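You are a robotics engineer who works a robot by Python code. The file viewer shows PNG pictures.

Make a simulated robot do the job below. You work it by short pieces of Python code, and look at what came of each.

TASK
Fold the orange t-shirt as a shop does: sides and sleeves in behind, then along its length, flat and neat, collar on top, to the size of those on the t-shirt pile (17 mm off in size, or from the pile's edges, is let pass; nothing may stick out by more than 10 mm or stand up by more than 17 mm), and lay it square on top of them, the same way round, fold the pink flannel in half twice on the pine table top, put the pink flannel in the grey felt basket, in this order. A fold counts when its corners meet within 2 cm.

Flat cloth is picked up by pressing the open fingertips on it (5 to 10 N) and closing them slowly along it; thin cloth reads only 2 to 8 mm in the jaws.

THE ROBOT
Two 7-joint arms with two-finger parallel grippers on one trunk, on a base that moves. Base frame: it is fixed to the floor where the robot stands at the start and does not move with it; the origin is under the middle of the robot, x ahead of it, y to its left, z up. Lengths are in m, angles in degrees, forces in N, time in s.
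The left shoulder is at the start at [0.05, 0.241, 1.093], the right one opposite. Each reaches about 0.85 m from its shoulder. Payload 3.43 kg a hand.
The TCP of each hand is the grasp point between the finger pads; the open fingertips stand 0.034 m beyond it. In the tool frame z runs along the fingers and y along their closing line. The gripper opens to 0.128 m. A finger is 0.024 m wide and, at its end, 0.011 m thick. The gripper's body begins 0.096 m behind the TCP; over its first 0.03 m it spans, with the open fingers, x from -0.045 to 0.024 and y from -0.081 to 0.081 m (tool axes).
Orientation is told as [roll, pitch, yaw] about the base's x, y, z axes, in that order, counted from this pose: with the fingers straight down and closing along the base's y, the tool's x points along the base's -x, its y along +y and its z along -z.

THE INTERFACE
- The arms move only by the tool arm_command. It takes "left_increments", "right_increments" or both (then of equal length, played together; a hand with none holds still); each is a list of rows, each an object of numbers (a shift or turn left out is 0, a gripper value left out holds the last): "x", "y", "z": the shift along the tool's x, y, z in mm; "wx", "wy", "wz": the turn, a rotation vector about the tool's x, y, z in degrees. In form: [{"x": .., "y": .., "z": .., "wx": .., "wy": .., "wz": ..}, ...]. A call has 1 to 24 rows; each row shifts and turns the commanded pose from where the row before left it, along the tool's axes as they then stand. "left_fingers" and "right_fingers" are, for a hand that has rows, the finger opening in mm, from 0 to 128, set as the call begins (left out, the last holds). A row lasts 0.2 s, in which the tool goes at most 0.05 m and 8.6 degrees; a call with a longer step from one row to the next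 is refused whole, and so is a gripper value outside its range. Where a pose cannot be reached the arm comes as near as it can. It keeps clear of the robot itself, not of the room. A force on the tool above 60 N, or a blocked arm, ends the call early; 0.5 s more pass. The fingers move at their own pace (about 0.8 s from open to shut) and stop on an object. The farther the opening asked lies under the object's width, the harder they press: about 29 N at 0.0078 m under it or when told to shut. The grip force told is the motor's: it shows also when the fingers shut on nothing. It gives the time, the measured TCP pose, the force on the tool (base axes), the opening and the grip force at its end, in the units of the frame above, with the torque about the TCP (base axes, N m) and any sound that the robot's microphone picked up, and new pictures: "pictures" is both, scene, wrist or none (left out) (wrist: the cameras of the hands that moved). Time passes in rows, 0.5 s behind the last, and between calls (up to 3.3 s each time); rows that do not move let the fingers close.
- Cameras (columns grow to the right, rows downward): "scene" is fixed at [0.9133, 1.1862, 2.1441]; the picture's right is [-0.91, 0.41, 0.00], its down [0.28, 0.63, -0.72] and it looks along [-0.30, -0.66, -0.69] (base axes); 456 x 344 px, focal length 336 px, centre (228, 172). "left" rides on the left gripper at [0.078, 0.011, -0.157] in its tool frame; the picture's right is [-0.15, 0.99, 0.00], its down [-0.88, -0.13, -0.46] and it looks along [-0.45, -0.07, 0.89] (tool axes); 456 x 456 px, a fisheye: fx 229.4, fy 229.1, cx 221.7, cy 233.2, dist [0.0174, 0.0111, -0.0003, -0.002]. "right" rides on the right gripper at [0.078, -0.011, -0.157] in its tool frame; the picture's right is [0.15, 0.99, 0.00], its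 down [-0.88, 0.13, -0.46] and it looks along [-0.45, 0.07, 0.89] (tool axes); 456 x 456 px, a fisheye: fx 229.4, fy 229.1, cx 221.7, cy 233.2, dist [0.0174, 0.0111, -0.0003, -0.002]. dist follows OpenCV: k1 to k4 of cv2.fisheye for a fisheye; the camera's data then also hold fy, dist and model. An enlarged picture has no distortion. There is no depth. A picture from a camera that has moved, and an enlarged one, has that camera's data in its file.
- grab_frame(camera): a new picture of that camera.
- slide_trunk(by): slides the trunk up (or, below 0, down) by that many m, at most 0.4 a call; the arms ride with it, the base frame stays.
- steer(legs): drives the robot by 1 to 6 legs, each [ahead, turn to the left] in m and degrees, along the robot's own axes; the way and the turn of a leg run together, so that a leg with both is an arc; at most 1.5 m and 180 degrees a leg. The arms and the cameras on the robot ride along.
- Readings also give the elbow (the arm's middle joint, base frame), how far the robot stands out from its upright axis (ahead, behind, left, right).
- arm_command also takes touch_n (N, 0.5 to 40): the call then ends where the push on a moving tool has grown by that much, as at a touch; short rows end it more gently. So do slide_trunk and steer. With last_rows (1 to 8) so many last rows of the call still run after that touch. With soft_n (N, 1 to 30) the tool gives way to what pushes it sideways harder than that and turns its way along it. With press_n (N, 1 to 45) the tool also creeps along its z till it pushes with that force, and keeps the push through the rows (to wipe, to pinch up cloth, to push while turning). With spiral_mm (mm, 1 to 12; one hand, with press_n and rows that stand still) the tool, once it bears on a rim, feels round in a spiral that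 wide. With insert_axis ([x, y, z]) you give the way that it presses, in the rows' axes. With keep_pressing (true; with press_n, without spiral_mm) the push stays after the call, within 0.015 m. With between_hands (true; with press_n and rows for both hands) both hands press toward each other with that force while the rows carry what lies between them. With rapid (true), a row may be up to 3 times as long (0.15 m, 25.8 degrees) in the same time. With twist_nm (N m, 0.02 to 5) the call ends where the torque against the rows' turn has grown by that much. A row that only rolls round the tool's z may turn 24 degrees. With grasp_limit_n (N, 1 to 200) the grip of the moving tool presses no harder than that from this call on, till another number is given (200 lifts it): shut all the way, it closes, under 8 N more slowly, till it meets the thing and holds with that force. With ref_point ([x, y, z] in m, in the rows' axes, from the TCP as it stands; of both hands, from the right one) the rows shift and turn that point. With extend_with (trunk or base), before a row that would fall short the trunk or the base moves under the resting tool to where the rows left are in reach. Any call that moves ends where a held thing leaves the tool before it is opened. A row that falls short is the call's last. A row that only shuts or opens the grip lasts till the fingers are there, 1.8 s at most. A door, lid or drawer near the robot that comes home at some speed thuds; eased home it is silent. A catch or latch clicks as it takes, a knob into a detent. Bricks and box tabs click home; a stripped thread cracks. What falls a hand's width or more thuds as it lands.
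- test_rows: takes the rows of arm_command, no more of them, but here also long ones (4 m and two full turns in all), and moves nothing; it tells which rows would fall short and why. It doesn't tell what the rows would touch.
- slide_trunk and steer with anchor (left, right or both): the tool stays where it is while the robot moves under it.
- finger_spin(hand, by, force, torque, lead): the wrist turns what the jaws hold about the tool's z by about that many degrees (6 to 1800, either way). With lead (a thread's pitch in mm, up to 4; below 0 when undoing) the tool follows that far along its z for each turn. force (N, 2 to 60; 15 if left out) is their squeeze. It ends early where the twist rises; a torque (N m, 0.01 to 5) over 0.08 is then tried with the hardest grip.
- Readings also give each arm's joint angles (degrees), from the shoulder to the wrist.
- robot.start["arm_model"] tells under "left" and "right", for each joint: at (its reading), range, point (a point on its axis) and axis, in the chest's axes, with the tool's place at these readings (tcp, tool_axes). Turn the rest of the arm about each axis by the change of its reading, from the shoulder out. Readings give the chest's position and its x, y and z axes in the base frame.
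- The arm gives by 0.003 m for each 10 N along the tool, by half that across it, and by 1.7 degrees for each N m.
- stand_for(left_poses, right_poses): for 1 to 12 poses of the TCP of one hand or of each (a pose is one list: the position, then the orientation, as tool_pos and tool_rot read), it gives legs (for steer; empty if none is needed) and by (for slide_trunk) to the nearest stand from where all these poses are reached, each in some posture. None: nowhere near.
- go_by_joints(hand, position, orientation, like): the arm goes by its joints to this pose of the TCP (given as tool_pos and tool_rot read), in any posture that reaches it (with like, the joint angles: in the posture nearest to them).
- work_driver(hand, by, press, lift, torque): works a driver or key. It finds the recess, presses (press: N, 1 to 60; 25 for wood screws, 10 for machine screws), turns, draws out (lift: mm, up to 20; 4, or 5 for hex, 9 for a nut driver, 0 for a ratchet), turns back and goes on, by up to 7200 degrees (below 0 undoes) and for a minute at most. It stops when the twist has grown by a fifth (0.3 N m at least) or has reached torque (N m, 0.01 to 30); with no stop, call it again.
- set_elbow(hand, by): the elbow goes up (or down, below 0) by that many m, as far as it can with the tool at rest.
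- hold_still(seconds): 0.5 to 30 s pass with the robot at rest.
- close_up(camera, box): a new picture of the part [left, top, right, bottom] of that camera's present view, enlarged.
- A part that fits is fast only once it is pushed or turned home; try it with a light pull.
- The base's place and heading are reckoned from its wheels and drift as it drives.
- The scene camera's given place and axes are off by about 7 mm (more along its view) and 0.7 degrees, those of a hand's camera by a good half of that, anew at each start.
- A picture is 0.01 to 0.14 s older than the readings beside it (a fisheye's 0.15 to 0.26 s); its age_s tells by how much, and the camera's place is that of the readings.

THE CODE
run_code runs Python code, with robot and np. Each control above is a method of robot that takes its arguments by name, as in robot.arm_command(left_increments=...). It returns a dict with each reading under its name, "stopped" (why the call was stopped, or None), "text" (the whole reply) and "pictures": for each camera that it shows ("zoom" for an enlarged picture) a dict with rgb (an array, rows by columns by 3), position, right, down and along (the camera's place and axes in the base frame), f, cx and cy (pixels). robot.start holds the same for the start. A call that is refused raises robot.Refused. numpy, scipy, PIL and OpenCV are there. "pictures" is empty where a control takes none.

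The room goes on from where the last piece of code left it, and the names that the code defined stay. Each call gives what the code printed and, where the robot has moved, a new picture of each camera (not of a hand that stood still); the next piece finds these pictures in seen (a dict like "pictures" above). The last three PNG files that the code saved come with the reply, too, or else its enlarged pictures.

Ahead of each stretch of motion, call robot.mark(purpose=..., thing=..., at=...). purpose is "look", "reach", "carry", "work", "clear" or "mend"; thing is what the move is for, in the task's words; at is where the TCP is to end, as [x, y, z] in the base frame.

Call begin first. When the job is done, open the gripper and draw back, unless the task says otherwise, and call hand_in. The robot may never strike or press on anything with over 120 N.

Request:
begin()

```text
The code runs in /workdir/runs/start0.
clock: 0.0
left_tool_pos: [0.3929, 0.1988, 1.0774]
left_tool_rot: [-0.1, 0.1, 0.0]
left_contact_force: [0.0, 0.0, 0.0]
left_torque: [0.0, 0.0, 0.0]
left_gripper_width: 0.128
left_grip_force: 0.1
left_joint angles: [136.3, 43.2, -107.6, 103.3, 125.4, -97.6, 57.3]
left_elbow: [0.22, 0.439, 1.262]
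right_tool_pos: [0.4185, -0.138, 0.9974]
right_tool_rot: [0.1, 0.0, -0.2]
right_contact_force: [0.0, 0.0, 0.0]
right_torque: [0.0, 0.0, 0.0]
right_gripper_width: 0.128
right_grip_force: 0.1
right_joint angles: [112.2, 36.2, -91.7, 103.9, -69.8, 96.6, -111.2]
right_elbow: [0.293, -0.408, 1.192]
trunk travel left (down, up): [-0.265, 0.136]
robot x, y, heading: [0.0033, 0.0003, -0.1]
stands out: [0.46, 0.28, 0.51, 0.47]
chest position: [0.0, -0.0, 1.0934]
chest axes: [[1.0, 0.0, 0.0], [0.0, 1.0, 0.0], [0.0, 0.0, 1.0]]
at 0 s; pictures: scene, right, left
```

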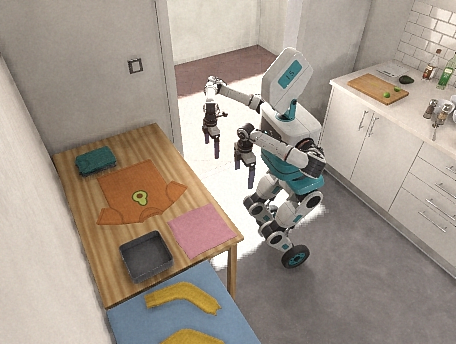

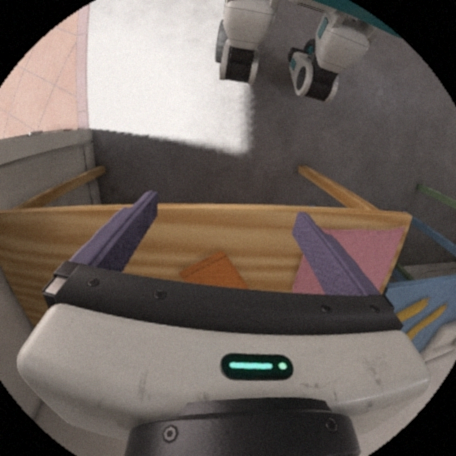

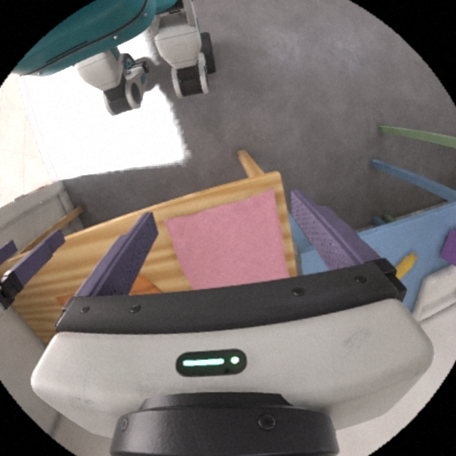

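```python
import numpy as np, cv2
from PIL import Image
print(robot.start.keys())
print(robot.start['arm_model'])
p=robot.start['pictures']
for k,v in p.items():
    print(k,{a:(b if a!='rgb' else b.shape) for a,b in v.items()})
r=robot.close_up(camera='scene',box=[40,110,260,320])
z=r['pictures']['zoom'];print({a:(b if a!='rgb' else b.shape) for a,b in z.items()})
print(r['text'])
```

```text
dict_keys(['stopped', 'text', 'clock', 'left_tool_pos', 'left_tool_rot', 'left_contact_force', 'left_torque', 'left_gripper_width', 'left_grip_force', 'left_joint angles', 'left_elbow', 'right_tool_pos', 'right_tool_rot', 'right_contact_force', 'right_torque', 'right_gripper_width', 'right_grip_force', 'right_joint angles', 'right_elbow', 'trunk travel left (down, up)', 'robot x, y, heading', 'stands out', 'chest position', 'chest axes', 'pictures', 'arm_model'])
{'left': {'at': [136.26, 43.15, -107.62, 103.33, 125.43, -97.61, 57.32], 'range': [[-66.0, 170.0], [-23.0, 147.0], [-147.0, 147.0], [2.0, 144.0], [-164.0, 164.0], [-115.0, 115.0], [-172.0, 172.0]], 'point': [[0.05, 0.1768, 0.0], [0.05, 0.2412, 0.0], [0.0969, 0.3048, 0.049], [0.2197, 0.4393, 0.1686], [0.284, 0.3693, 0.1929], [0.3932, 0.1991, 0.22], [0.3931, 0.199, 0.165]], 'axis': [[0.0, -1.0, 0.0], [-0.7225, 0.0, 0.6914], [-0.5044, -0.684, -0.5271], [0.5454, 0.2209, -0.8085], [-0.5351, 0.8343, -0.133], [-0.8419, -0.5397, 0.0017], [0.0011, 0.0015, 1.0]], 'slides': [False, False, False, False, False, False, False], 'tcp': [0.3929, 0.1987, -0.016], 'tool_axes': [[-1.0, 0.0004, 0.0011], [0.0004, 1.0, -0.0015], [-0.0011, -0.0015, -1.0]]}, 'right': {'at': [112.2, 36.21, -91.74, 103.94, -69.8, 96.59, -111.19], 'range': [[-66.0, 170.0], [-23.0, 147.0], [-147.0, 147.0], [2.0, 144.0], [-164.0, 164.0], [-115.0, 115.0], [-172.0, 172.0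]], 'point': [[0.05, -0.1767, 0.0], [0.05, -0.2411, 0.0], [0.1195, -0.2961, 0.0284], [0.2928, -0.4081, 0.0984], [0.3447, -0.3269, 0.1164], [0.4184, -0.1382, 0.14], [0.4185, -0.1381, 0.085]], 'axis': [[0.0, -1.0, 0.0], [0.3778, 0.0, -0.9259], [0.7471, -0.5907, 0.3049], [-0.3611, 0.0244, 0.9322], [0.3617, 0.9251, 0.1158], [-0.9314, 0.3641, 0.0002], [0.0002, 0.001, -1.0]], 'slides': [False, False, False, False, False, False, False], 'tcp': [0.4185, -0.138, -0.096], 'tool_axes': [[-1.0, 0.0028, -0.0002], [0.0028, 1.0, 0.001], [0.0002, 0.001, -1.0]]}}
scene {'position': array([0.9133, 1.1862, 2.1441]), 'right': array([-0.9118,  0.4107,  0.    ]), 'down': array([ 0.283 ,  0.6282, -0.7247]), 'along': array([-0.2976, -0.6608, -0.689 ]), 'f': 336.5, 'cx': 228.0, 'cy': 172.0, 'age_s': 0.128, 'rgb': (344, 456, 3)}
right {'position': array([ 0.3408, -0.1501,  1.1545]), 'right': array([-0.1426,  0.9897,  0.0016]), 'down': array([0.8809, 0.1262, 0.4562]), 'along': array([ 0.4513,  0.0664, -0.8899]), 'f': 229.4, 'cx': 221.7, 'cy': 233.2, 'fy': 229.1, 'dist': array([ 0.0174,  0.0111, -0.0003, -0.002 ]), 'model': 'fisheye', 'age_s': 0.19, 'rgb': (456, 456, 3)}
left {'position': array([0.3159, 0.2092, 1.2343]), 'right': array([ 1.477e-01,  9.891e-01, -8.000e-04]), 'down': array([ 0.8809, -0.1311,  0.4548]), 'along': array([ 0.4498, -0.0679, -0.8905]), 'f': 229.4, 'cx': 221.7, 'cy': 233.2, 'fy': 229.1, 'dist': array([ 0.0174,  0.0111, -0.0003, -0.002 ]), 'model': 'fisheye', 'age_s': 0.224, 'rgb': (456, 456, 3)}
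{'position': array([0.9133, 1.1862, 2.1441]), 'right': array([-0.9118,  0.4107,  0.    ]), 'down': array([ 0.283 ,  0.6282, -0.7247]), 'along': array([-0.2976, -0.6608, -0.689 ]), 'f': 551.3, 'cx': 355.8, 'cy': 101.6, 'age_s': 0.128, 'rgb': (344, 456, 3)}
1.64 times; it has an f, cx and cy of its own
at 0 s; pictures: 002_zoom.png
```

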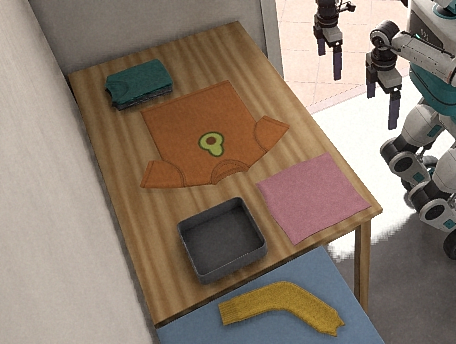

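```python
Z={}
def zoom(name,box,cam='scene',scale=2):
    r=robot.close_up(camera=cam,box=box)
    z=r['pictures']['zoom']; Z[name]=z
    im=Image.fromarray(z['rgb']); im=im.resize((im.width*scale,im.height*scale),Image.LANCZOS); im.save(name+'.png')
    print(name,z['f'],z['cx'],z['cy'],z['rgb'].shape)
    return z
zoom('pile',[60,131,136,188])
zoom('shirt',[85,145,200,232])
zoom('flan',[155,195,255,270])
```

```text
pile 2019.1 1008.0 247.0 (344, 456, 3)
shirt 1330.6 566.1 106.8 (344, 456, 3)
flan 1534.5 332.9 -103.9 (344, 456, 3)
at 0 s; pictures: pile.png, shirt.png, flan.png
```

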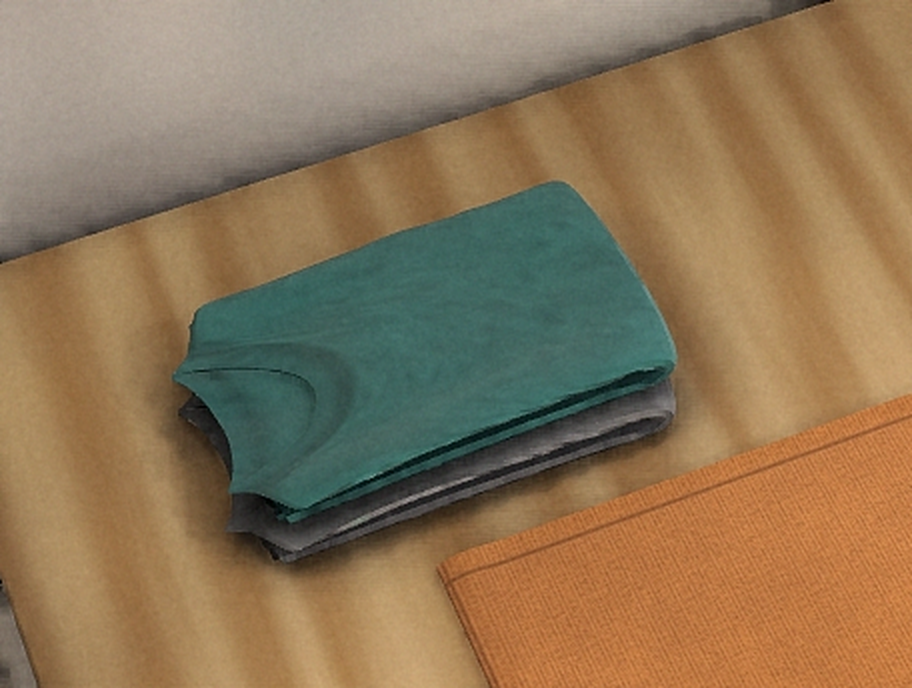

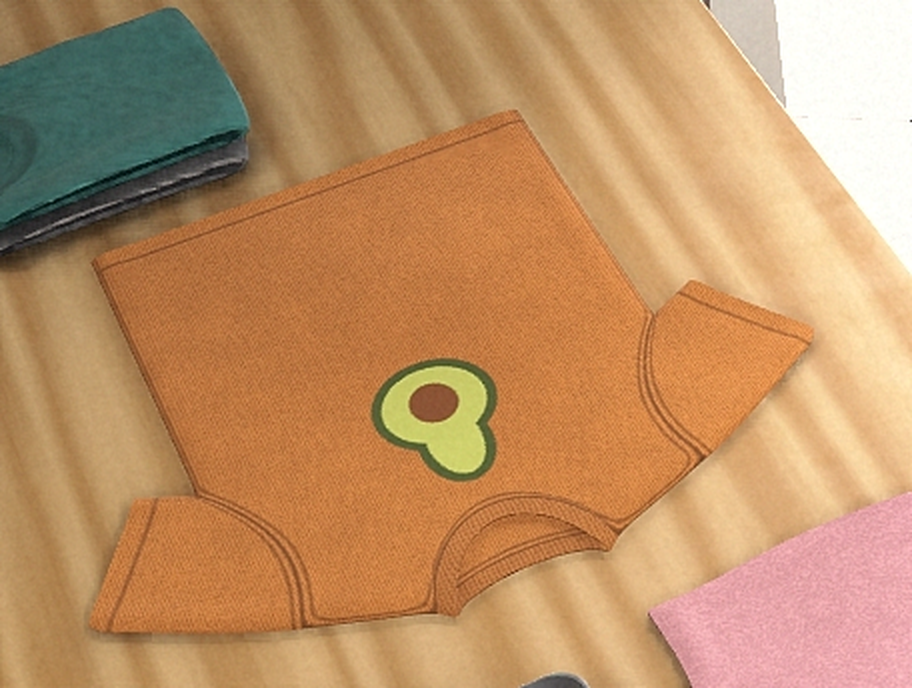

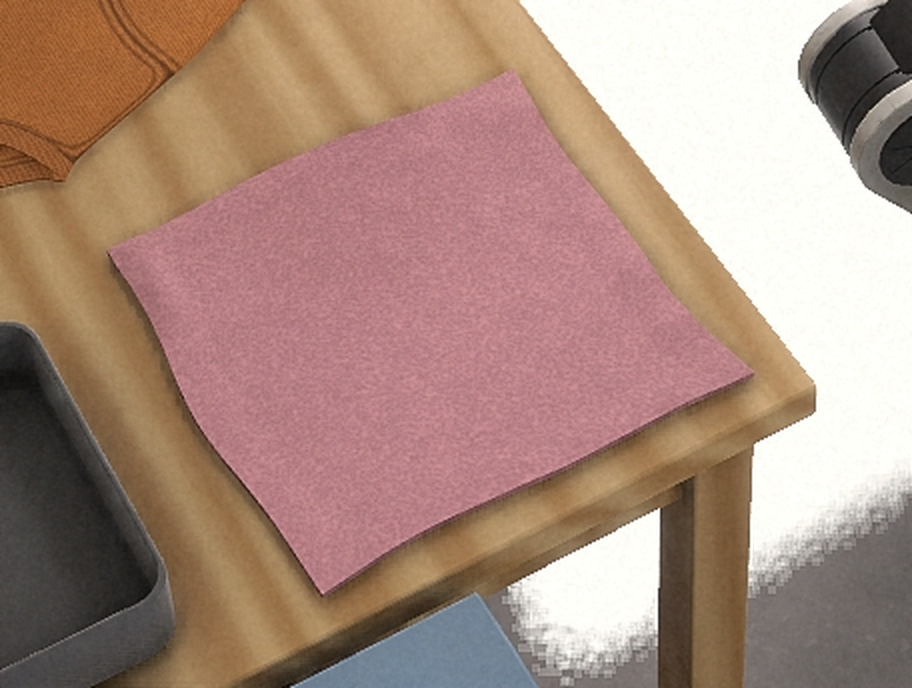

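```python
def ray(c,u,v):
    if c.get('model')=='fisheye':
        x=(u-c['cx'])/c['f']; y=(v-c['cy'])/c['fy']
        td=np.hypot(x,y); k=c['dist']; t=td
        for _ in range(20):
            t=td/(1+k[0]*t**2+k[1]*t**4+k[2]*t**6+k[3]*t**8)
        s=np.sin(t)/max(td,1e-9)
        d=np.array(c['right'])*x*s+np.array(c['down'])*y*s+np.array(c['along'])*np.cos(t)
    else:
        d=np.array(c['right'])*(u-c['cx'])/c['f']+np.array(c['down'])*(v-c['cy'])/c['f']+np.array(c['along'])
    return np.array(c['position']),d/np.linalg.norm(d)
def onz(c,u,v,z):
    o,d=ray(c,u,v); return o+d*(z-o[2])/d[2]
def proj(c,P):
    P=np.atleast_2d(P)-np.array(c['position'])
    x=P@np.array(c['right']);y=P@np.array(c['down']);z=P@np.array(c['along'])
    if c.get('model')=='fisheye':
        r=np.hypot(x,y); t=np.arctan2(r,z);k=c['dist']
        td=t*(1+k[0]*t**2+k[1]*t**4+k[2]*t**6+k[3]*t**8)
        return np.stack([c['cx']+c['f']*td*x/np.maximum(r,1e-9),c['cy']+c['fy']*td*y/np.maximum(r,1e-9)],1)
    return np.stack([c['cx']+c['f']*x/z,c['cy']+c['f']*y/z],1)
def tri(rays):
    A=np.zeros((3,3));b=np.zeros(3)
    for o,d in rays:
        M=np.eye(3)-np.outer(d,d);A+=M;b+=M@o
    P=np.linalg.solve(A,b)
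    return P,[np.linalg.norm(np.cross(P-o,d)) for o,d in rays]
zoom('L0',[150,150,320,320],'left')
zoom('R0',[270,170,420,320],'right')
zoom('R1',[150,200,270,320],'right')
```

```text
L0 551.8 189.2 222.4 (456, 456, 3)
R0 456.8 -97.9 192.2 (456, 456, 3)
R1 811.2 274.2 122.4 (456, 456, 3)
at 0 s; pictures: L0.png, R0.png, R1.png
```

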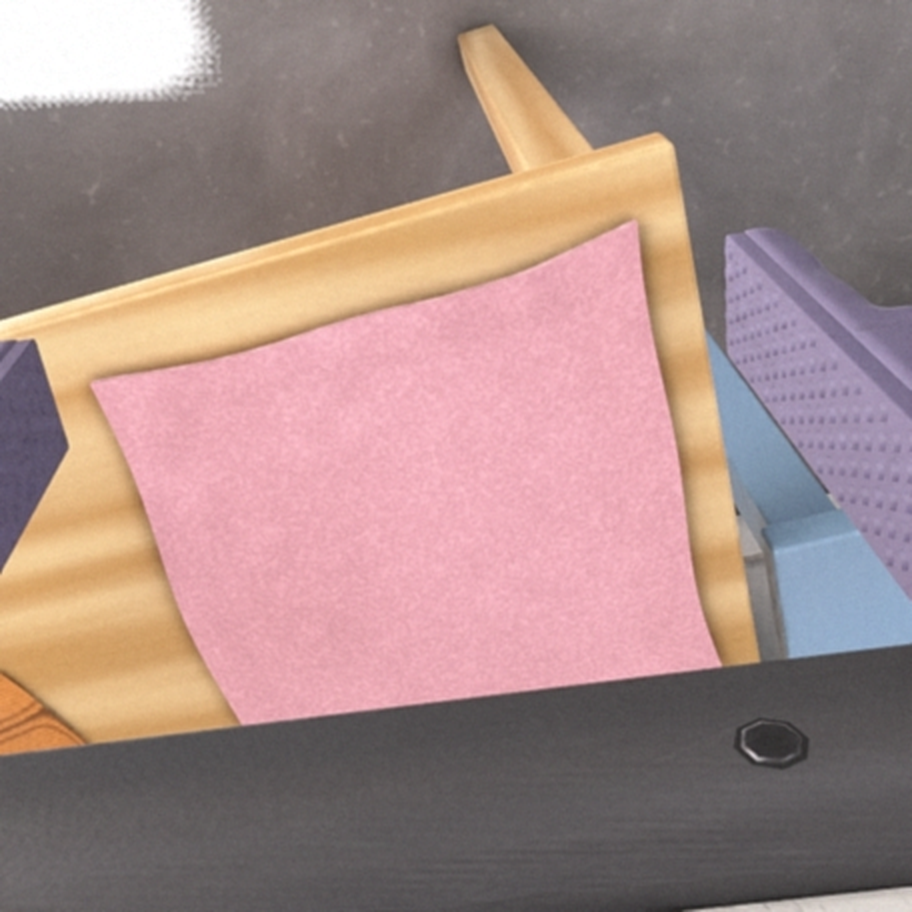

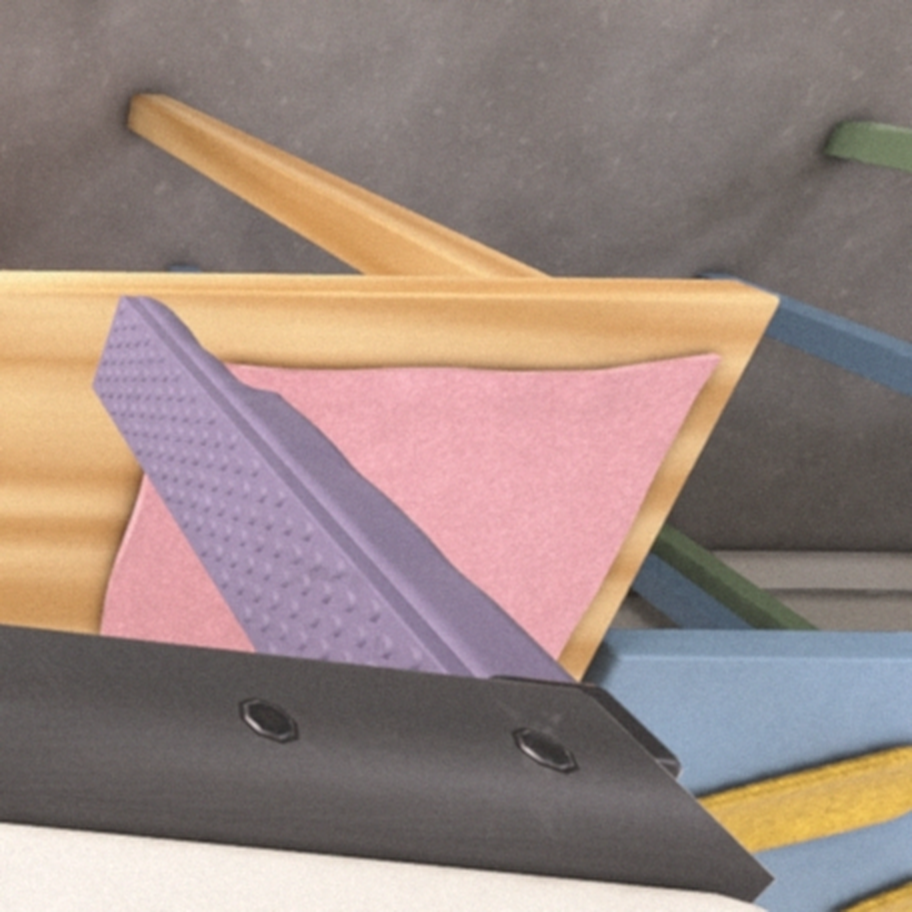

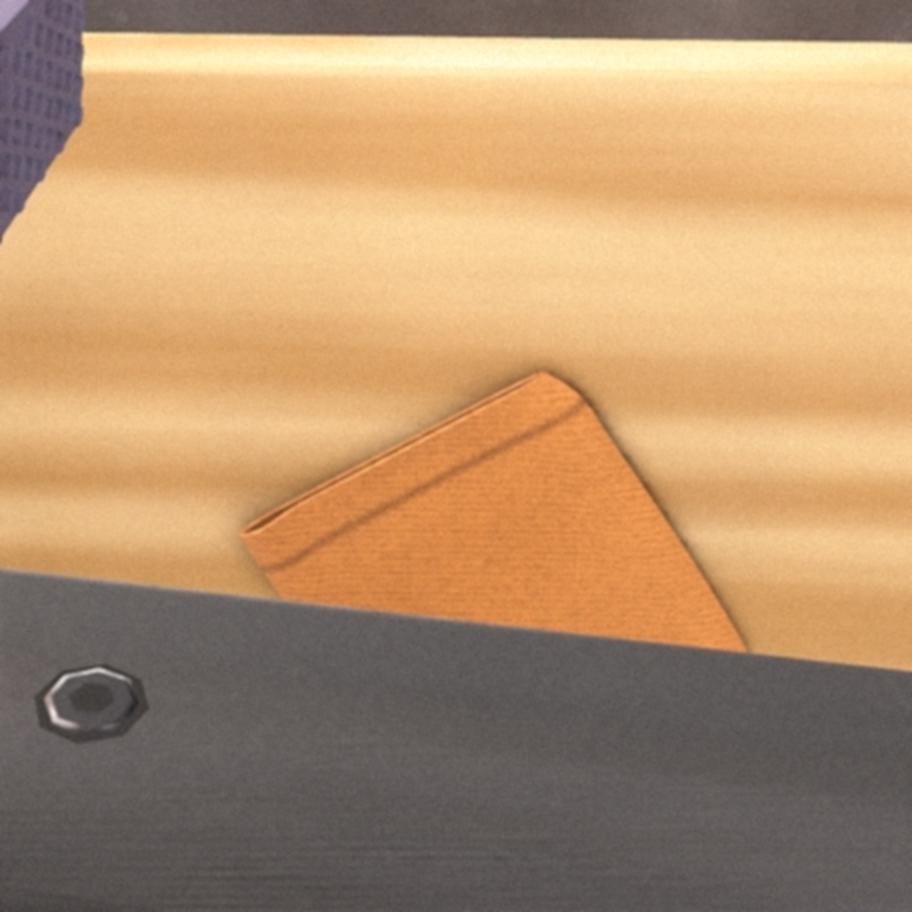

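```python
def R2(n,u,v): return ray(Z[n],u/2,v/2)
print('flan corner LR',tri([R2('L0',637,221),R2('R0',720,354)]))
print('flan corner all',tri([R2('L0',637,221),R2('R0',720,354),R2('flan',754,374)]))
print('table corner LR',tri([R2('L0',674,146),R2('R0',779,297)]))
print('table corner all',tri([R2('L0',674,146),R2('R0',779,297),R2('flan',815,385)]))
print('flan corner2',tri([R2('L0',91,381),R2('flan',514,70)]))
print('sleeve',tri([R2('R1',543,372),R2('shirt',814,333)]))
print('sleeve',tri([R2('R1',243,533),R2('shirt',690,280)]))
```

```text
flan corner LR (array([0.46008372, 0.2992292 , 0.76955599]), [np.float64(0.0003737532142687699), np.float64(0.0003737532142686476)])
flan corner all (array([0.4616121 , 0.30150889, 0.76578206]), [np.float64(0.0015030282976285366), np.float64(0.0016610922768070882), np.float64(0.001185019029054232)])
table corner LR (array([0.43195192, 0.31739238, 0.76234066]), [np.float64(0.000704027836942974), np.float64(0.0007040278369430405)])
table corner all (array([0.43282285, 0.31863698, 0.76021794]), [np.float64(0.0007992901155939793), np.float64(0.0013928228936437327), np.float64(0.0008846987253878187)])
flan corner2 (array([0.49941811, 0.04733974, 0.7675009 ]), [np.float64(4.688096035694159e-05), np.float64(4.6880960356979865e-05)])
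sleeve (array([ 0.57753548, -0.11663521,  0.76563186]), [np.float64(0.0004125461974014507), np.float64(0.00041254619740143435)])
sleeve (array([ 0.64272218, -0.19722889,  0.77127455]), [np.float64(0.0013831028721246787), np.float64(0.0013831028721246715)])
at 0 s; pictures: none, as the robot has not moved
```

```python
from PIL import ImageDraw
TZ=0.762
def topview(name,xr,yr,z=0.765,res=0.001,cams=None,grid=0.05,tiles=None,save=True,marks=None):
    # image: up = +x, left = +y
    xs=np.arange(xr[1],xr[0],-res); ys=np.arange(yr[1],yr[0],-res)
    X,Y=np.meshgrid(xs,ys,indexing='ij')
    P=np.stack([X.ravel(),Y.ravel(),np.full(X.size,z)],1)
    if cams is None:
        sc=robot.start['pictures']['scene']
        uv=proj(sc,P[::97]); l,t=uv.min(0)-2; r,b=uv.max(0)+2
        nx=int(np.ceil((r-l)/(tiles or 90))); ny=int(np.ceil((b-t)/((tiles or 90)*0.75)))
        cams=[]
        for i in range(nx):
            for j in range(ny):
                box=[l+(r-l)*i/nx-1,t+(b-t)*j/ny-1,l+(r-l)*(i+1)/nx+1,t+(b-t)*(j+1)/ny+1]
                box=[max(0,box[0]),max(0,box[1]),min(456,box[2]),min(344,box[3])]
                cams.append(robot.close_up(camera='scene',box=[int(round(q)) for q in box])['pictures']['zoom'])
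    out=np.zeros(X.shape+(3,),np.uint8)
    for c in cams:
        uv=proj(c,P).astype(np.float32)-0.5
        mx=uv[:,0].reshape(X.shape); my=uv[:,1].reshape(X.shape)
        h,w=c['rgb'].shape[:2]
        ok=(mx>=0)&(mx<=w-1)&(my>=0)&(my<=h-1)
        im=cv2.remap(c['rgb'],mx,my,cv2.INTER_CUBIC)
        out[ok]=im[ok]
    raw=out.copy()
    im=Image.fromarray(out); d=ImageDraw.Draw(im,'RGBA')
    if grid:
        for gx in np.arange(np.ceil(xr[0]/grid)*grid,xr[1],grid):
            v=(xr[1]-gx)/res; d.line([0,v,im.width,v],fill=(0,0,255,60)); d.text((2,v),'%.2f'%gx,fill=(0,0,0,255))
        for gy in np.arange(np.ceil(yr[0]/grid)*grid,yr[1],grid):
            u=(yr[1]-gy)/res; d.line([u,0,u,im.height],fill=(0,0,255,60)); d.text((u+1,2),'%.2f'%gy,fill=(0,0,0,255))
    if marks is not None:
        for poly in marks:
            pts=[((yr[1]-q[1])/res,(xr[1]-q[0])/res) for q in poly]
            if len(pts)==1:
                u,v=pts[0]; d.ellipse([u-3,v-3,u+3,v+3],outline=(255,0,0,255))
            else: d.line(pts,fill=(255,0,0,200))
    if save: im.save(name+'.png')
    return raw,cams
raw0,cams0=topview('top0',(0.38,1.28),(-0.92,0.40),res=0.001)
```

```text
at 0 s; pictures: top0.png
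```

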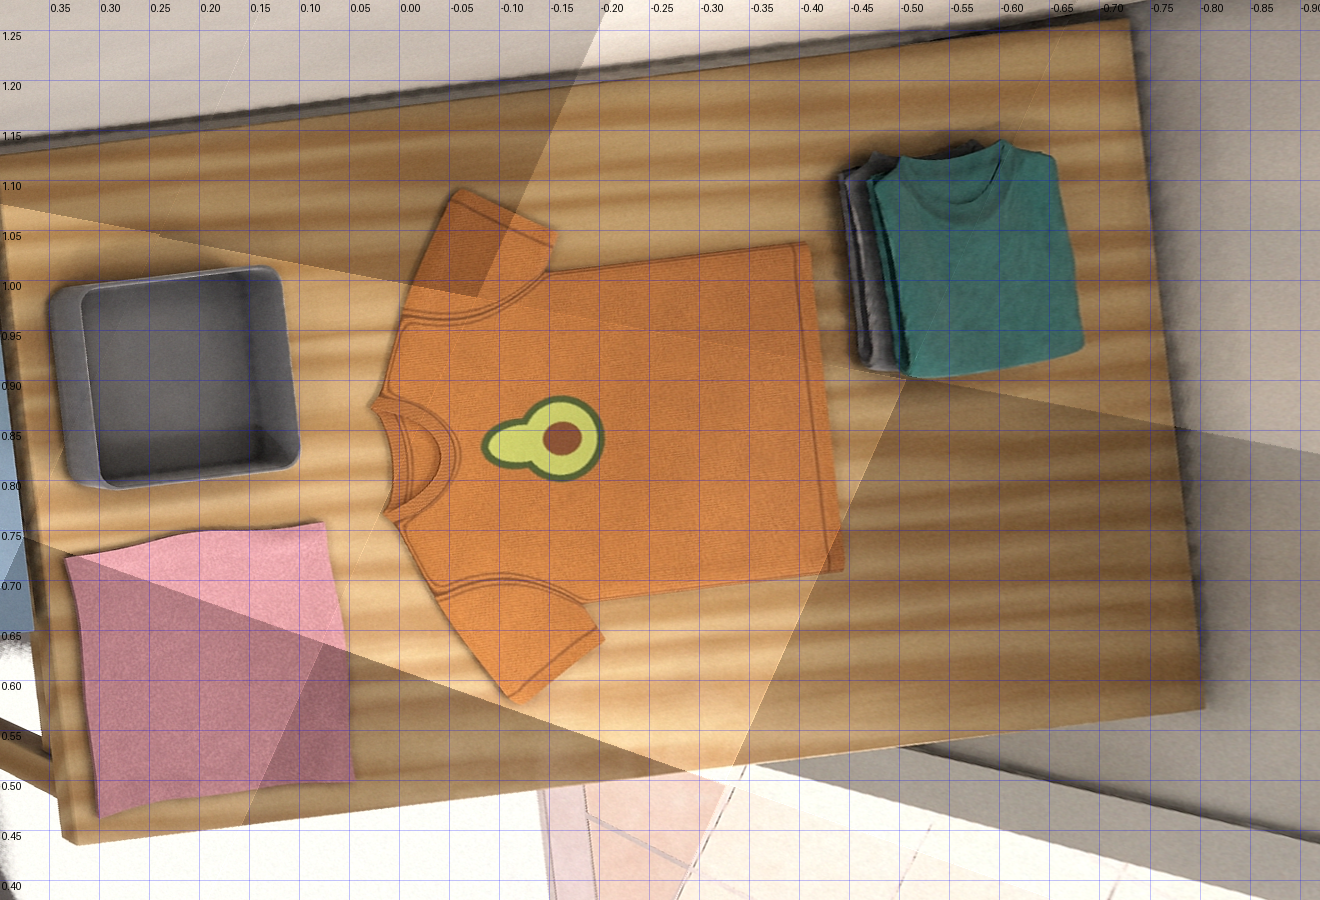

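```python
zoom('rob',[150,60,390,290])
zoom('wall',[40,0,260,180])
zoom('Rlegs',[120,0,380,220],'right')
```

```text
rob 503.3 165.2 167.5 (344, 456, 3)
wall 643.1 377.1 328.7 (344, 456, 3)
Rlegs 158.0 116.9 338.7 (456, 456, 3)
at 0 s; pictures: rob.png, wall.png, Rlegs.png
```

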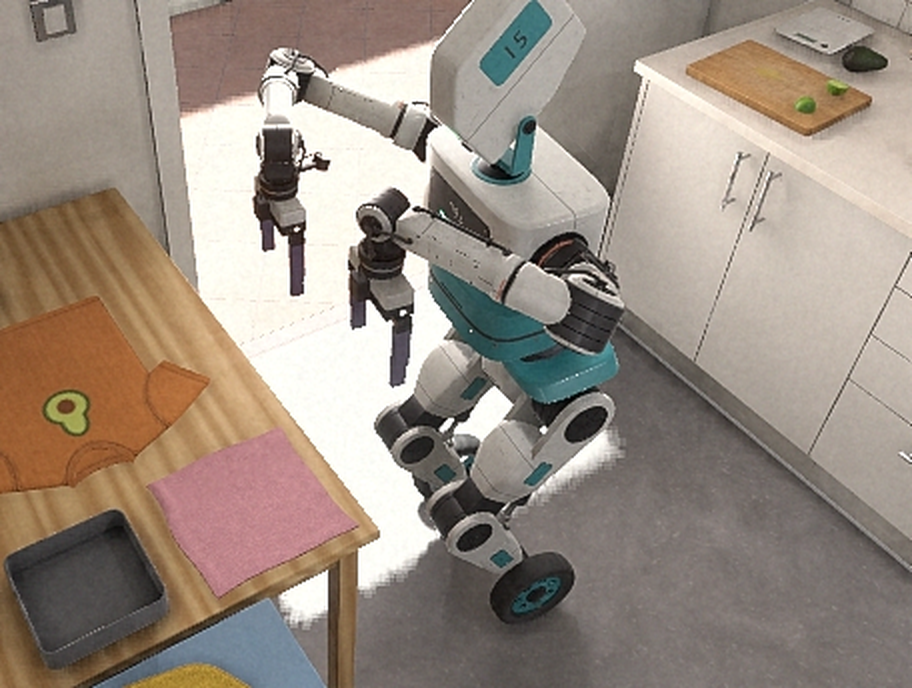

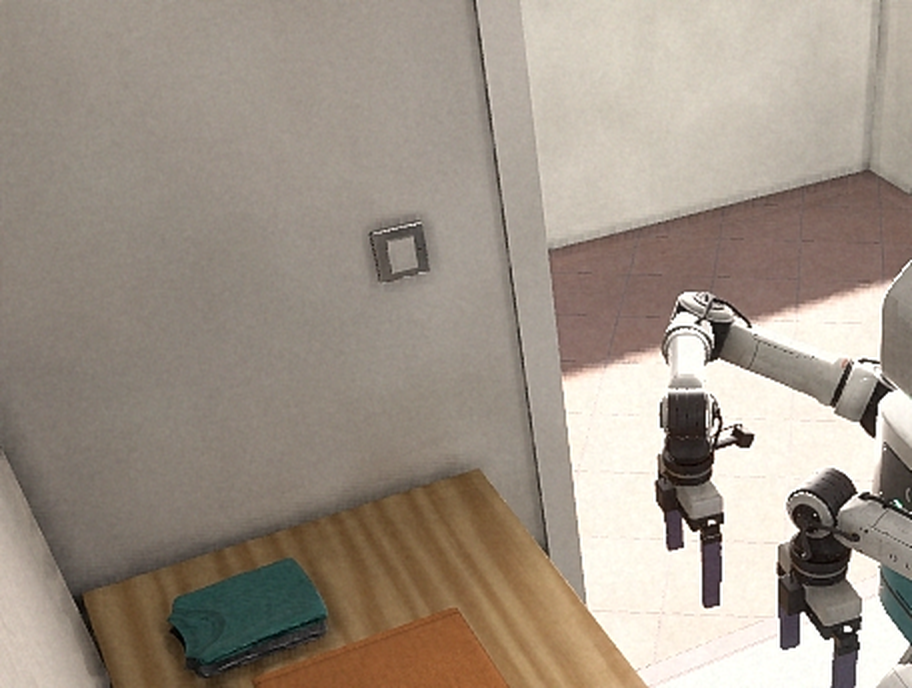

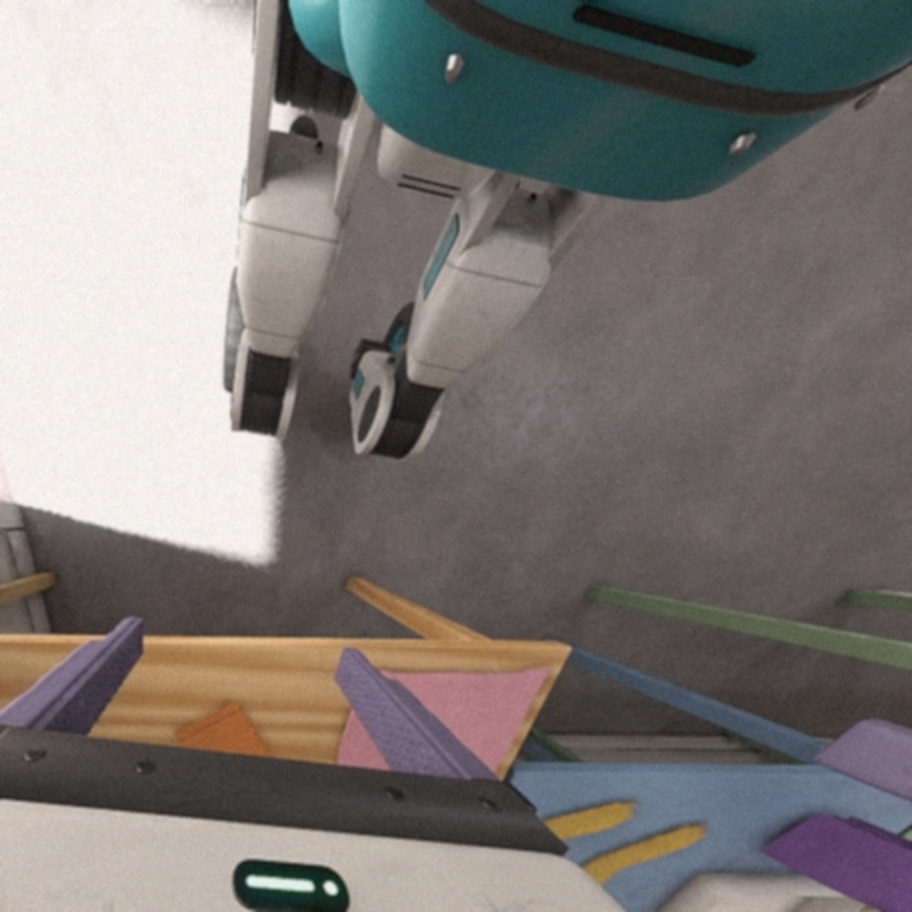

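```python
zoom('Llegs',[20,0,260,200],'left')
zoom('rob2',[240,120,340,220])
zoom('rob3',[230,180,330,280])
```

```text
Llegs 190.0 407.4 407.4 (456, 456, 3)
rob2 1157.6 14.7 178.9 (344, 456, 3)
rob3 1157.6 49.1 -27.5 (344, 456, 3)
at 0 s; pictures: Llegs.png, rob2.png, rob3.png
```

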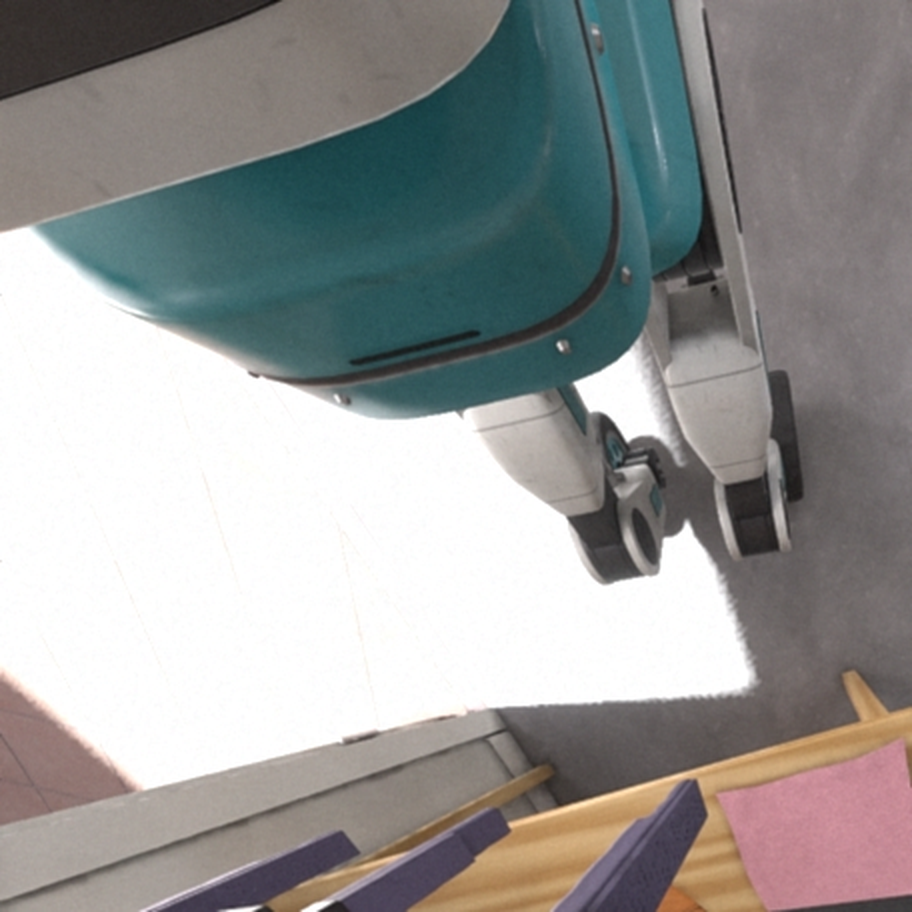

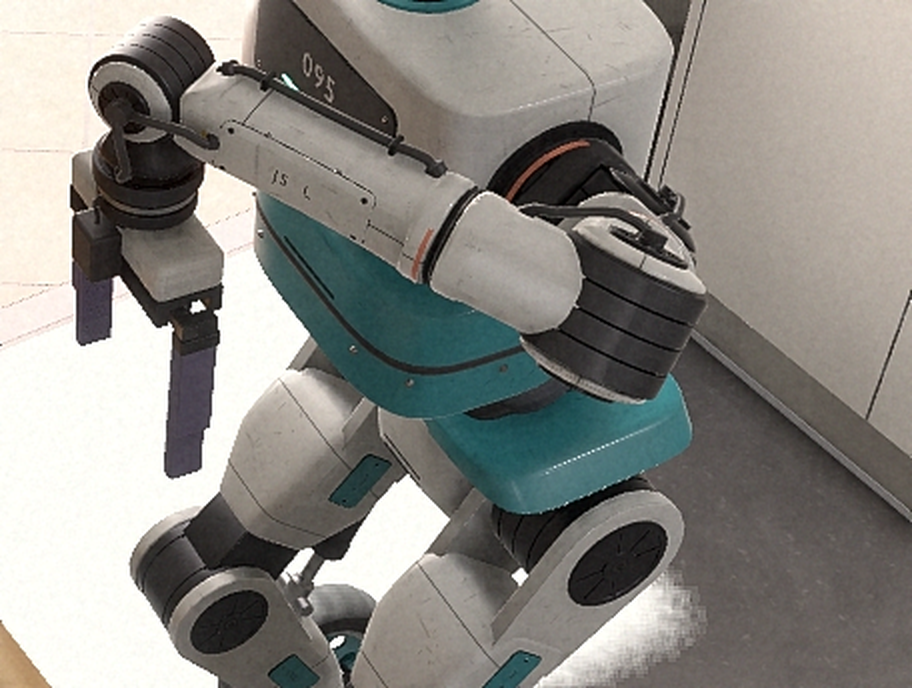

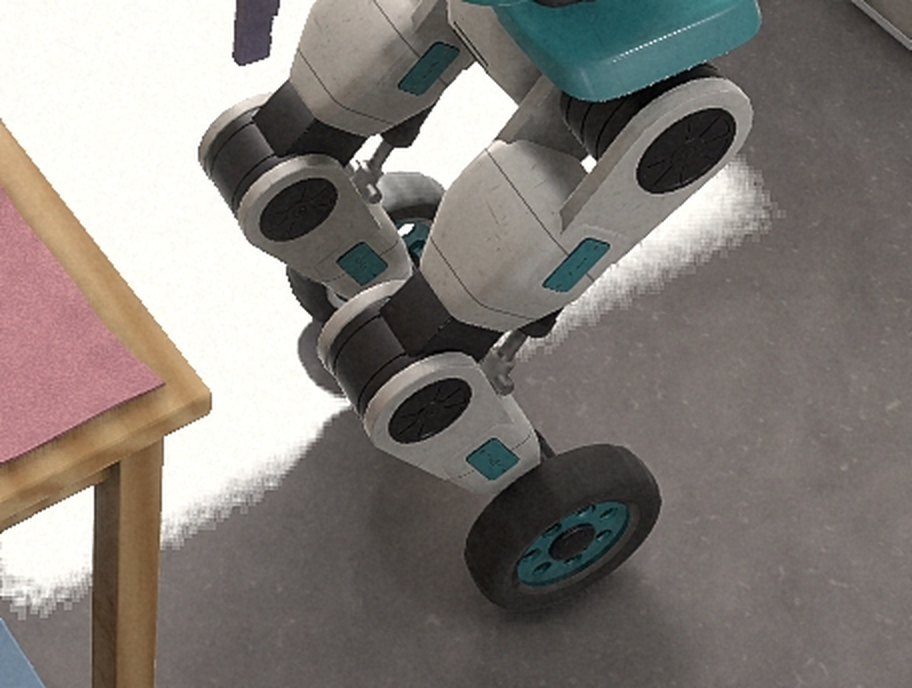

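```python
print('stud R',tri([R2('Llegs',341,398),R2('Rlegs',454,67)]))
print('stud L',tri([R2('Llegs',563,346),R2('Rlegs',741,142),R2('rob2',354,349)]))
print('slot L end',tri([R2('Llegs',478,334),R2('Rlegs',752,58),R2('rob2',332,296)]))
print('knee L',tri([R2('Llegs',760,553),R2('Rlegs',382,456)]))
print('chest', tri([R2('rob2',384,120),R2('Llegs',280,0)]))
for n,(u,v) in dict(nearR=(800,709),farR=(1130,20),nearL=(78,845)).items():
    print(n,1.28-v*0.001,0.40-u*0.001)
# door post on the floor
print(onz(Z['Llegs'],490/2,712/2,0),onz(Z['Llegs'],553/2,771/2,0),onz(Z['Llegs'],850/2,674/2,0), onz(Z['Llegs'],530/2,770/2,0))
zoom('pileA',[68,143,100,180],scale=2)
zoom('pileB',[92,140,124,172],scale=2)
```

```text
stud R (array([ 0.1434265 , -0.07477347,  0.89430369]), [np.float64(0.0008346165633865321), np.float64(0.0008346165633865789)])
stud L (array([0.13830022, 0.07844944, 0.89050933]), [np.float64(0.004122798994313924), np.float64(0.0008061528540431896), np.float64(0.004295587315796431)])
slot L end (array([0.13958006, 0.04187647, 0.91684423]), [np.float64(0.004014179725707159), np.float64(0.0003079003494032663), np.float64(0.0038982689670741034)])
knee L (array([0.19379142, 0.12600104, 0.39949291]), [np.float64(0.0016013644276305632), np.float64(0.001601364427630581)])
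chest (array([0.18151253, 0.12232231, 1.12893215]), [np.float64(0.03166378160982985), np.float64(0.031663781609829925)])
nearR 0.5710000000000001 -0.4
farR 1.26 -0.7300000000000001
nearL 0.43500000000000005 0.322
[ 0.4197874 -0.860587   0.       ] [ 0.63877065 -0.75247714  0.        ] [0.47566373 0.2934585  0.        ] [ 0.62365022 -0.82917202  0.        ]
pileA 3128.7 1566.8 269.6 (344, 456, 3)
pileB 3617.6 1518.0 344.0 (344, 456, 3)
at 0 s; pictures: pileA.png, pileB.png
```

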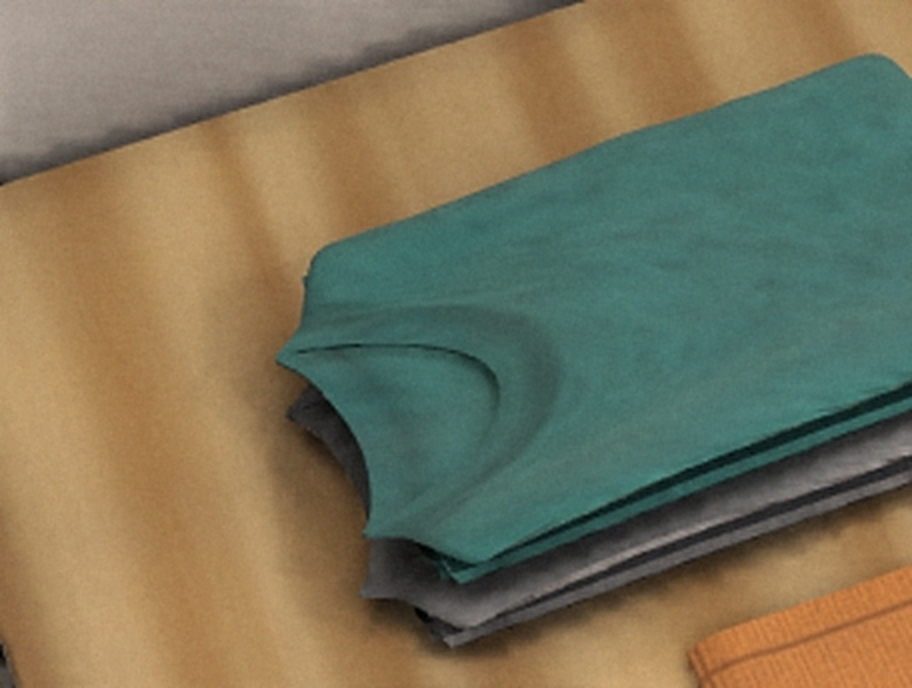

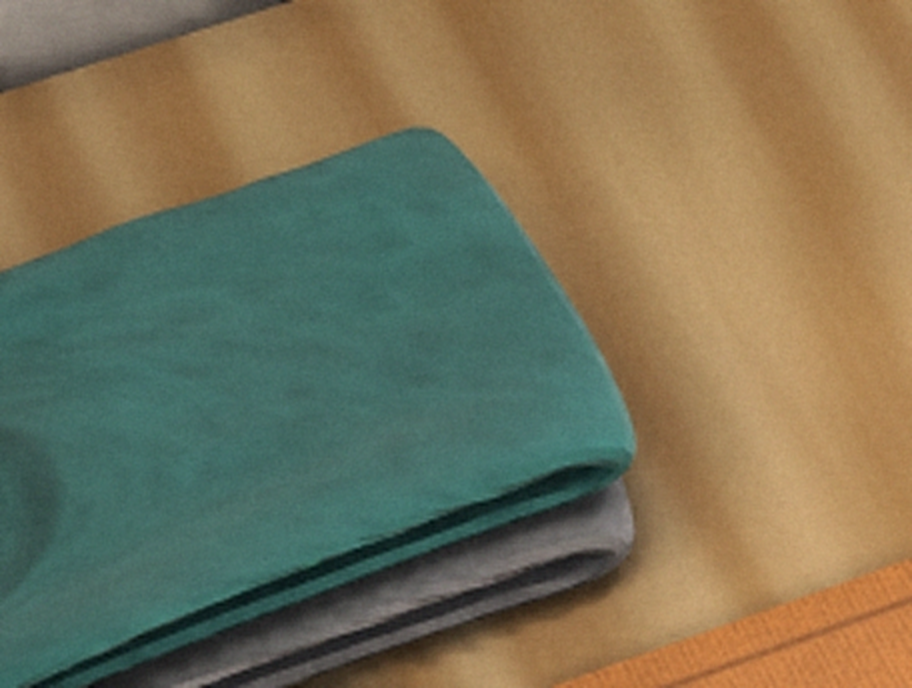

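```python
TH=np.radians(6.9)
U=np.array([np.cos(TH),np.sin(TH),0]);V=np.array([-np.sin(TH),np.cos(TH),0]);UP=np.array([0,0,1.])
U0=0.4706
def T2B(d,v,z): return U*(d+U0)+V*v+UP*z
def B2T(P):
    P=np.asarray(P); return np.stack([P@U-U0,P@V,P[...,2]],-1)
def scene_tiles(P,tile=80):
    sc=robot.start['pictures']['scene']
    uv=proj(sc,P); l,t=uv.min(0)-2; r,b=uv.max(0)+2
    w=max(r-l,(b-t)*456/344,76); cx,cy=(l+r)/2,(t+b)/2
    if tile is None:
        h=w*344/456
        return [robot.close_up(camera='scene',box=[int(cx-w/2),int(cy-h/2),int(cx+w/2)+1,int(cy+h/2)+1])['pictures']['zoom']]
    nx=int(np.ceil((r-l)/tile)); ny=int(np.ceil((b-t)/(tile*0.75))); cams=[]
    for i in range(nx):
        for j in range(ny):
            box=[l+(r-l)*i/nx-1,t+(b-t)*j/ny-1,l+(r-l)*(i+1)/nx+1,t+(b-t)*(j+1)/ny+1]
            cams.append(robot.close_up(camera='scene',box=[int(round(q)) for q in box])['pictures']['zoom'])
    return cams
def tview(name,dr,vr,z=0.765,res=0.0005,cams=None,grid=0.02,tile=80,marks=None):
    ds=np.arange(dr[1]-res/2,dr[0],-res); vs=np.arange(vr[1]-res/2,vr[0],-res)
    D,W=np.meshgrid(ds,vs,indexing='ij')
    P=(D.ravel()[:,None]+U0)*U+W.ravel()[:,None]*V+UP*z
    if cams is None: cams=scene_tiles(P[::97],tile)
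    out=np.zeros(D.shape+(3,),np.uint8)
    for c in cams:
        uv=proj(c,P).astype(np.float32)-0.5
        mx=uv[:,0].reshape(D.shape); my=uv[:,1].reshape(D.shape)
        h,w=c['rgb'].shape[:2]
        ok=(mx>=0)&(mx<=w-1)&(my>=0)&(my<=h-1)
        im=cv2.remap(c['rgb'],mx,my,cv2.INTER_CUBIC); out[ok]=im[ok]
    raw=out.copy()
    im=Image.fromarray(out); d=ImageDraw.Draw(im,'RGBA')
    if grid:
        for gx in np.arange(np.ceil(dr[0]/grid)*grid,dr[1],grid):
            v=(dr[1]-gx)/res; d.line([0,v,im.width,v],fill=(0,0,255,45)); d.text((2,v-5),'%.2f'%gx,fill=(255,255,255,255))
        for gy in np.arange(np.ceil(vr[0]/grid)*grid,vr[1],grid):
            u=(vr[1]-gy)/res; d.line([u,0,u,im.height],fill=(0,0,255,45)); d.text((u-12,2),'%.2f'%gy,fill=(255,255,255,255))
    for poly in (marks or []):
        pts=[((vr[1]-q[1])/res,(dr[1]-q[0])/res) for q in poly]
        if len(pts)==1:
            u,v=pts[0]; d.ellipse([u-3,v-3,u+3,v+3],outline=(255,0,0,255))
        else: d.line(pts,fill=(255,0,0,200))
    if name: im.save(name+'.png')
    return raw,cams
_,pilecams0=tview('pileT',(0.32,0.66),(-0.82,-0.50),z=0.797,res=0.0004,tile=None)
_,shirtcams0=tview('shirtT',(0.05,0.65),(-0.58,-0.02),z=0.765,res=0.0006)
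```

```text
at 0 s; pictures: pileT.png, shirtT.png
```

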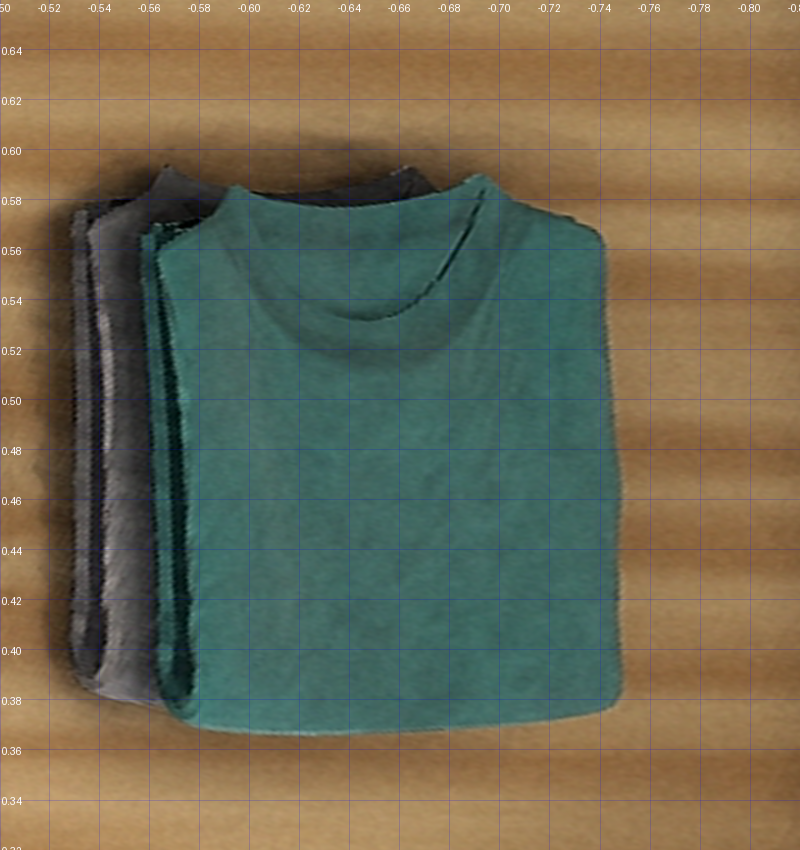

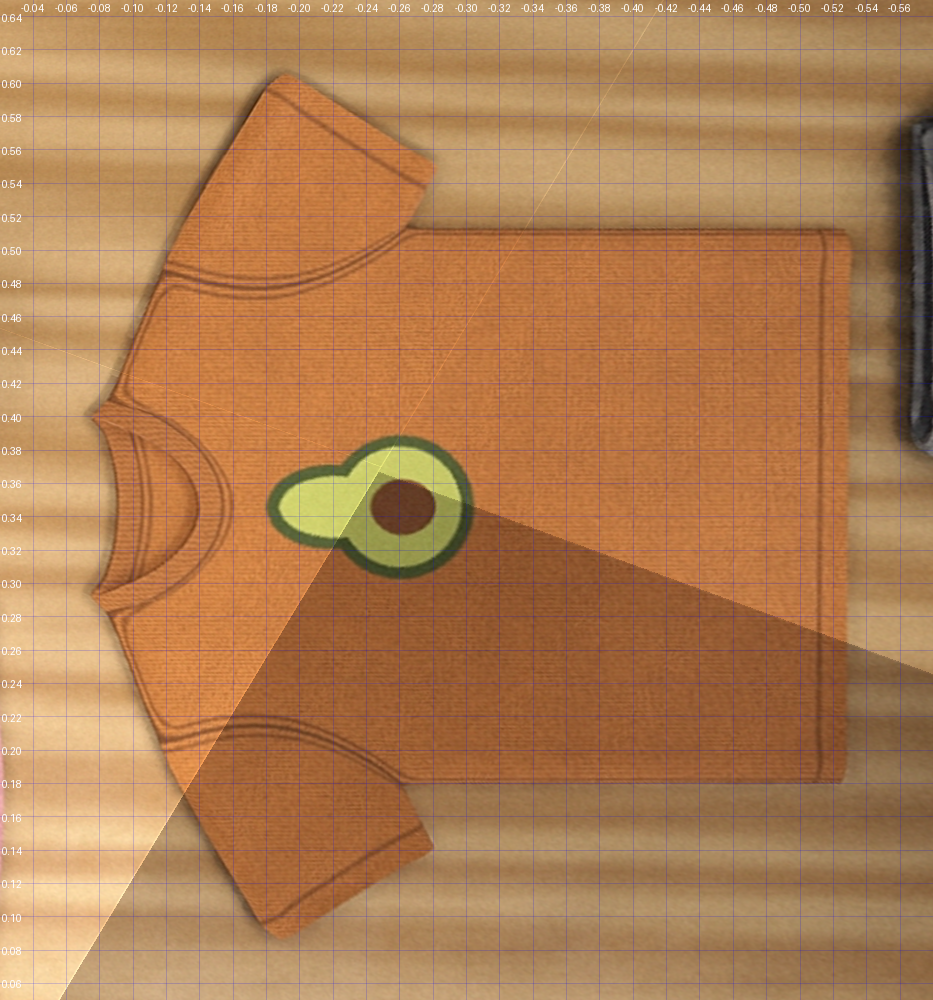

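```python
from scipy.spatial.transform import Rotation as Rot, Slerp
from scipy.optimize import least_squares
AM=robot.start['arm_model']
R0=np.diag([-1.,1.,-1.])
def rpy2R(r): return Rot.from_euler('xyz',r,degrees=True).as_matrix()@R0
def R2rpy(R): return Rot.from_matrix(R@R0.T).as_euler('xyz',degrees=True)
def fk(h,q):
    m=AM[h]; R=np.eye(3); t=np.zeros(3); pts=[]
    for i in range(7):
        a=np.array(m['axis'][i]);a=a/np.linalg.norm(a); p=np.array(m['point'][i])
        pts.append(R@p+t)
        Ri=Rot.from_rotvec(a*np.radians(q[i]-m['at'][i])).as_matrix()
        t=R@(p-Ri@p)+t; R=R@Ri
    return R@np.array(m['tcp'])+t, R@np.array(m['tool_axes']).T, np.array(pts)
def ik(h,P,R,q0,w=0.0005):
    rg=np.array(AM[h]['range']); q0=np.clip(q0,rg[:,0]+1.1,rg[:,1]-1.1)
    def f(q):
        p,r,_=fk(h,q)
        return np.r_[(p-P)*10,Rot.from_matrix(r@R.T).as_rotvec()*2,w*np.radians(q-q0)*10]
    s=least_squares(f,q0,bounds=(rg[:,0]+1,rg[:,1]-1))
    p,r,pts=fk(h,s.x)
    return s.x,np.linalg.norm(p-P),np.degrees(Rot.from_matrix(r@R.T).magnitude()),pts
for h in ['left','right']:
    p,r,pts=fk(h,AM[h]['at']); print(p,R2rpy(r),np.linalg.norm(pts[3]-pts[1]),np.linalg.norm(pts[5]-pts[3]),np.linalg.norm(pts[5]-p))
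    for e in [2,20,60,144]:
        q=np.array(AM[h]['at']);q[3]=e;p,r,pts=fk(h,q);print(e,np.linalg.norm(pts[5]-pts[1]))
r=robot.test_rows(left_increments=[dict(x=-100,z=200,wz=90)],right_increments=[dict(x=-100,z=100,wz=90)])
print(r)
```

```text
[ 0.3929  0.1987 -0.016 ] [-0.0859562   0.06300807 -0.02296555] 0.31059243390655866 0.30073285487289214 0.23600052966042256
2 0.6106193734737319
20 0.6076974587919027
60 0.5483175614875954
144 0.22675651811880468
[ 0.4185 -0.138  -0.096 ] [ 0.05731158 -0.01137889 -0.16043341] 0.31068215268985117 0.30058597771685897 0.23600010593217963
2 0.6105659049596152
20 0.6076324830237245
60 0.5482338158628948
144 0.22667441018813125
{'stopped': None, 'text': 'every row is in reach', 'every row is in reach': '', 'pictures': {}}
at 0 s; pictures: scene
```

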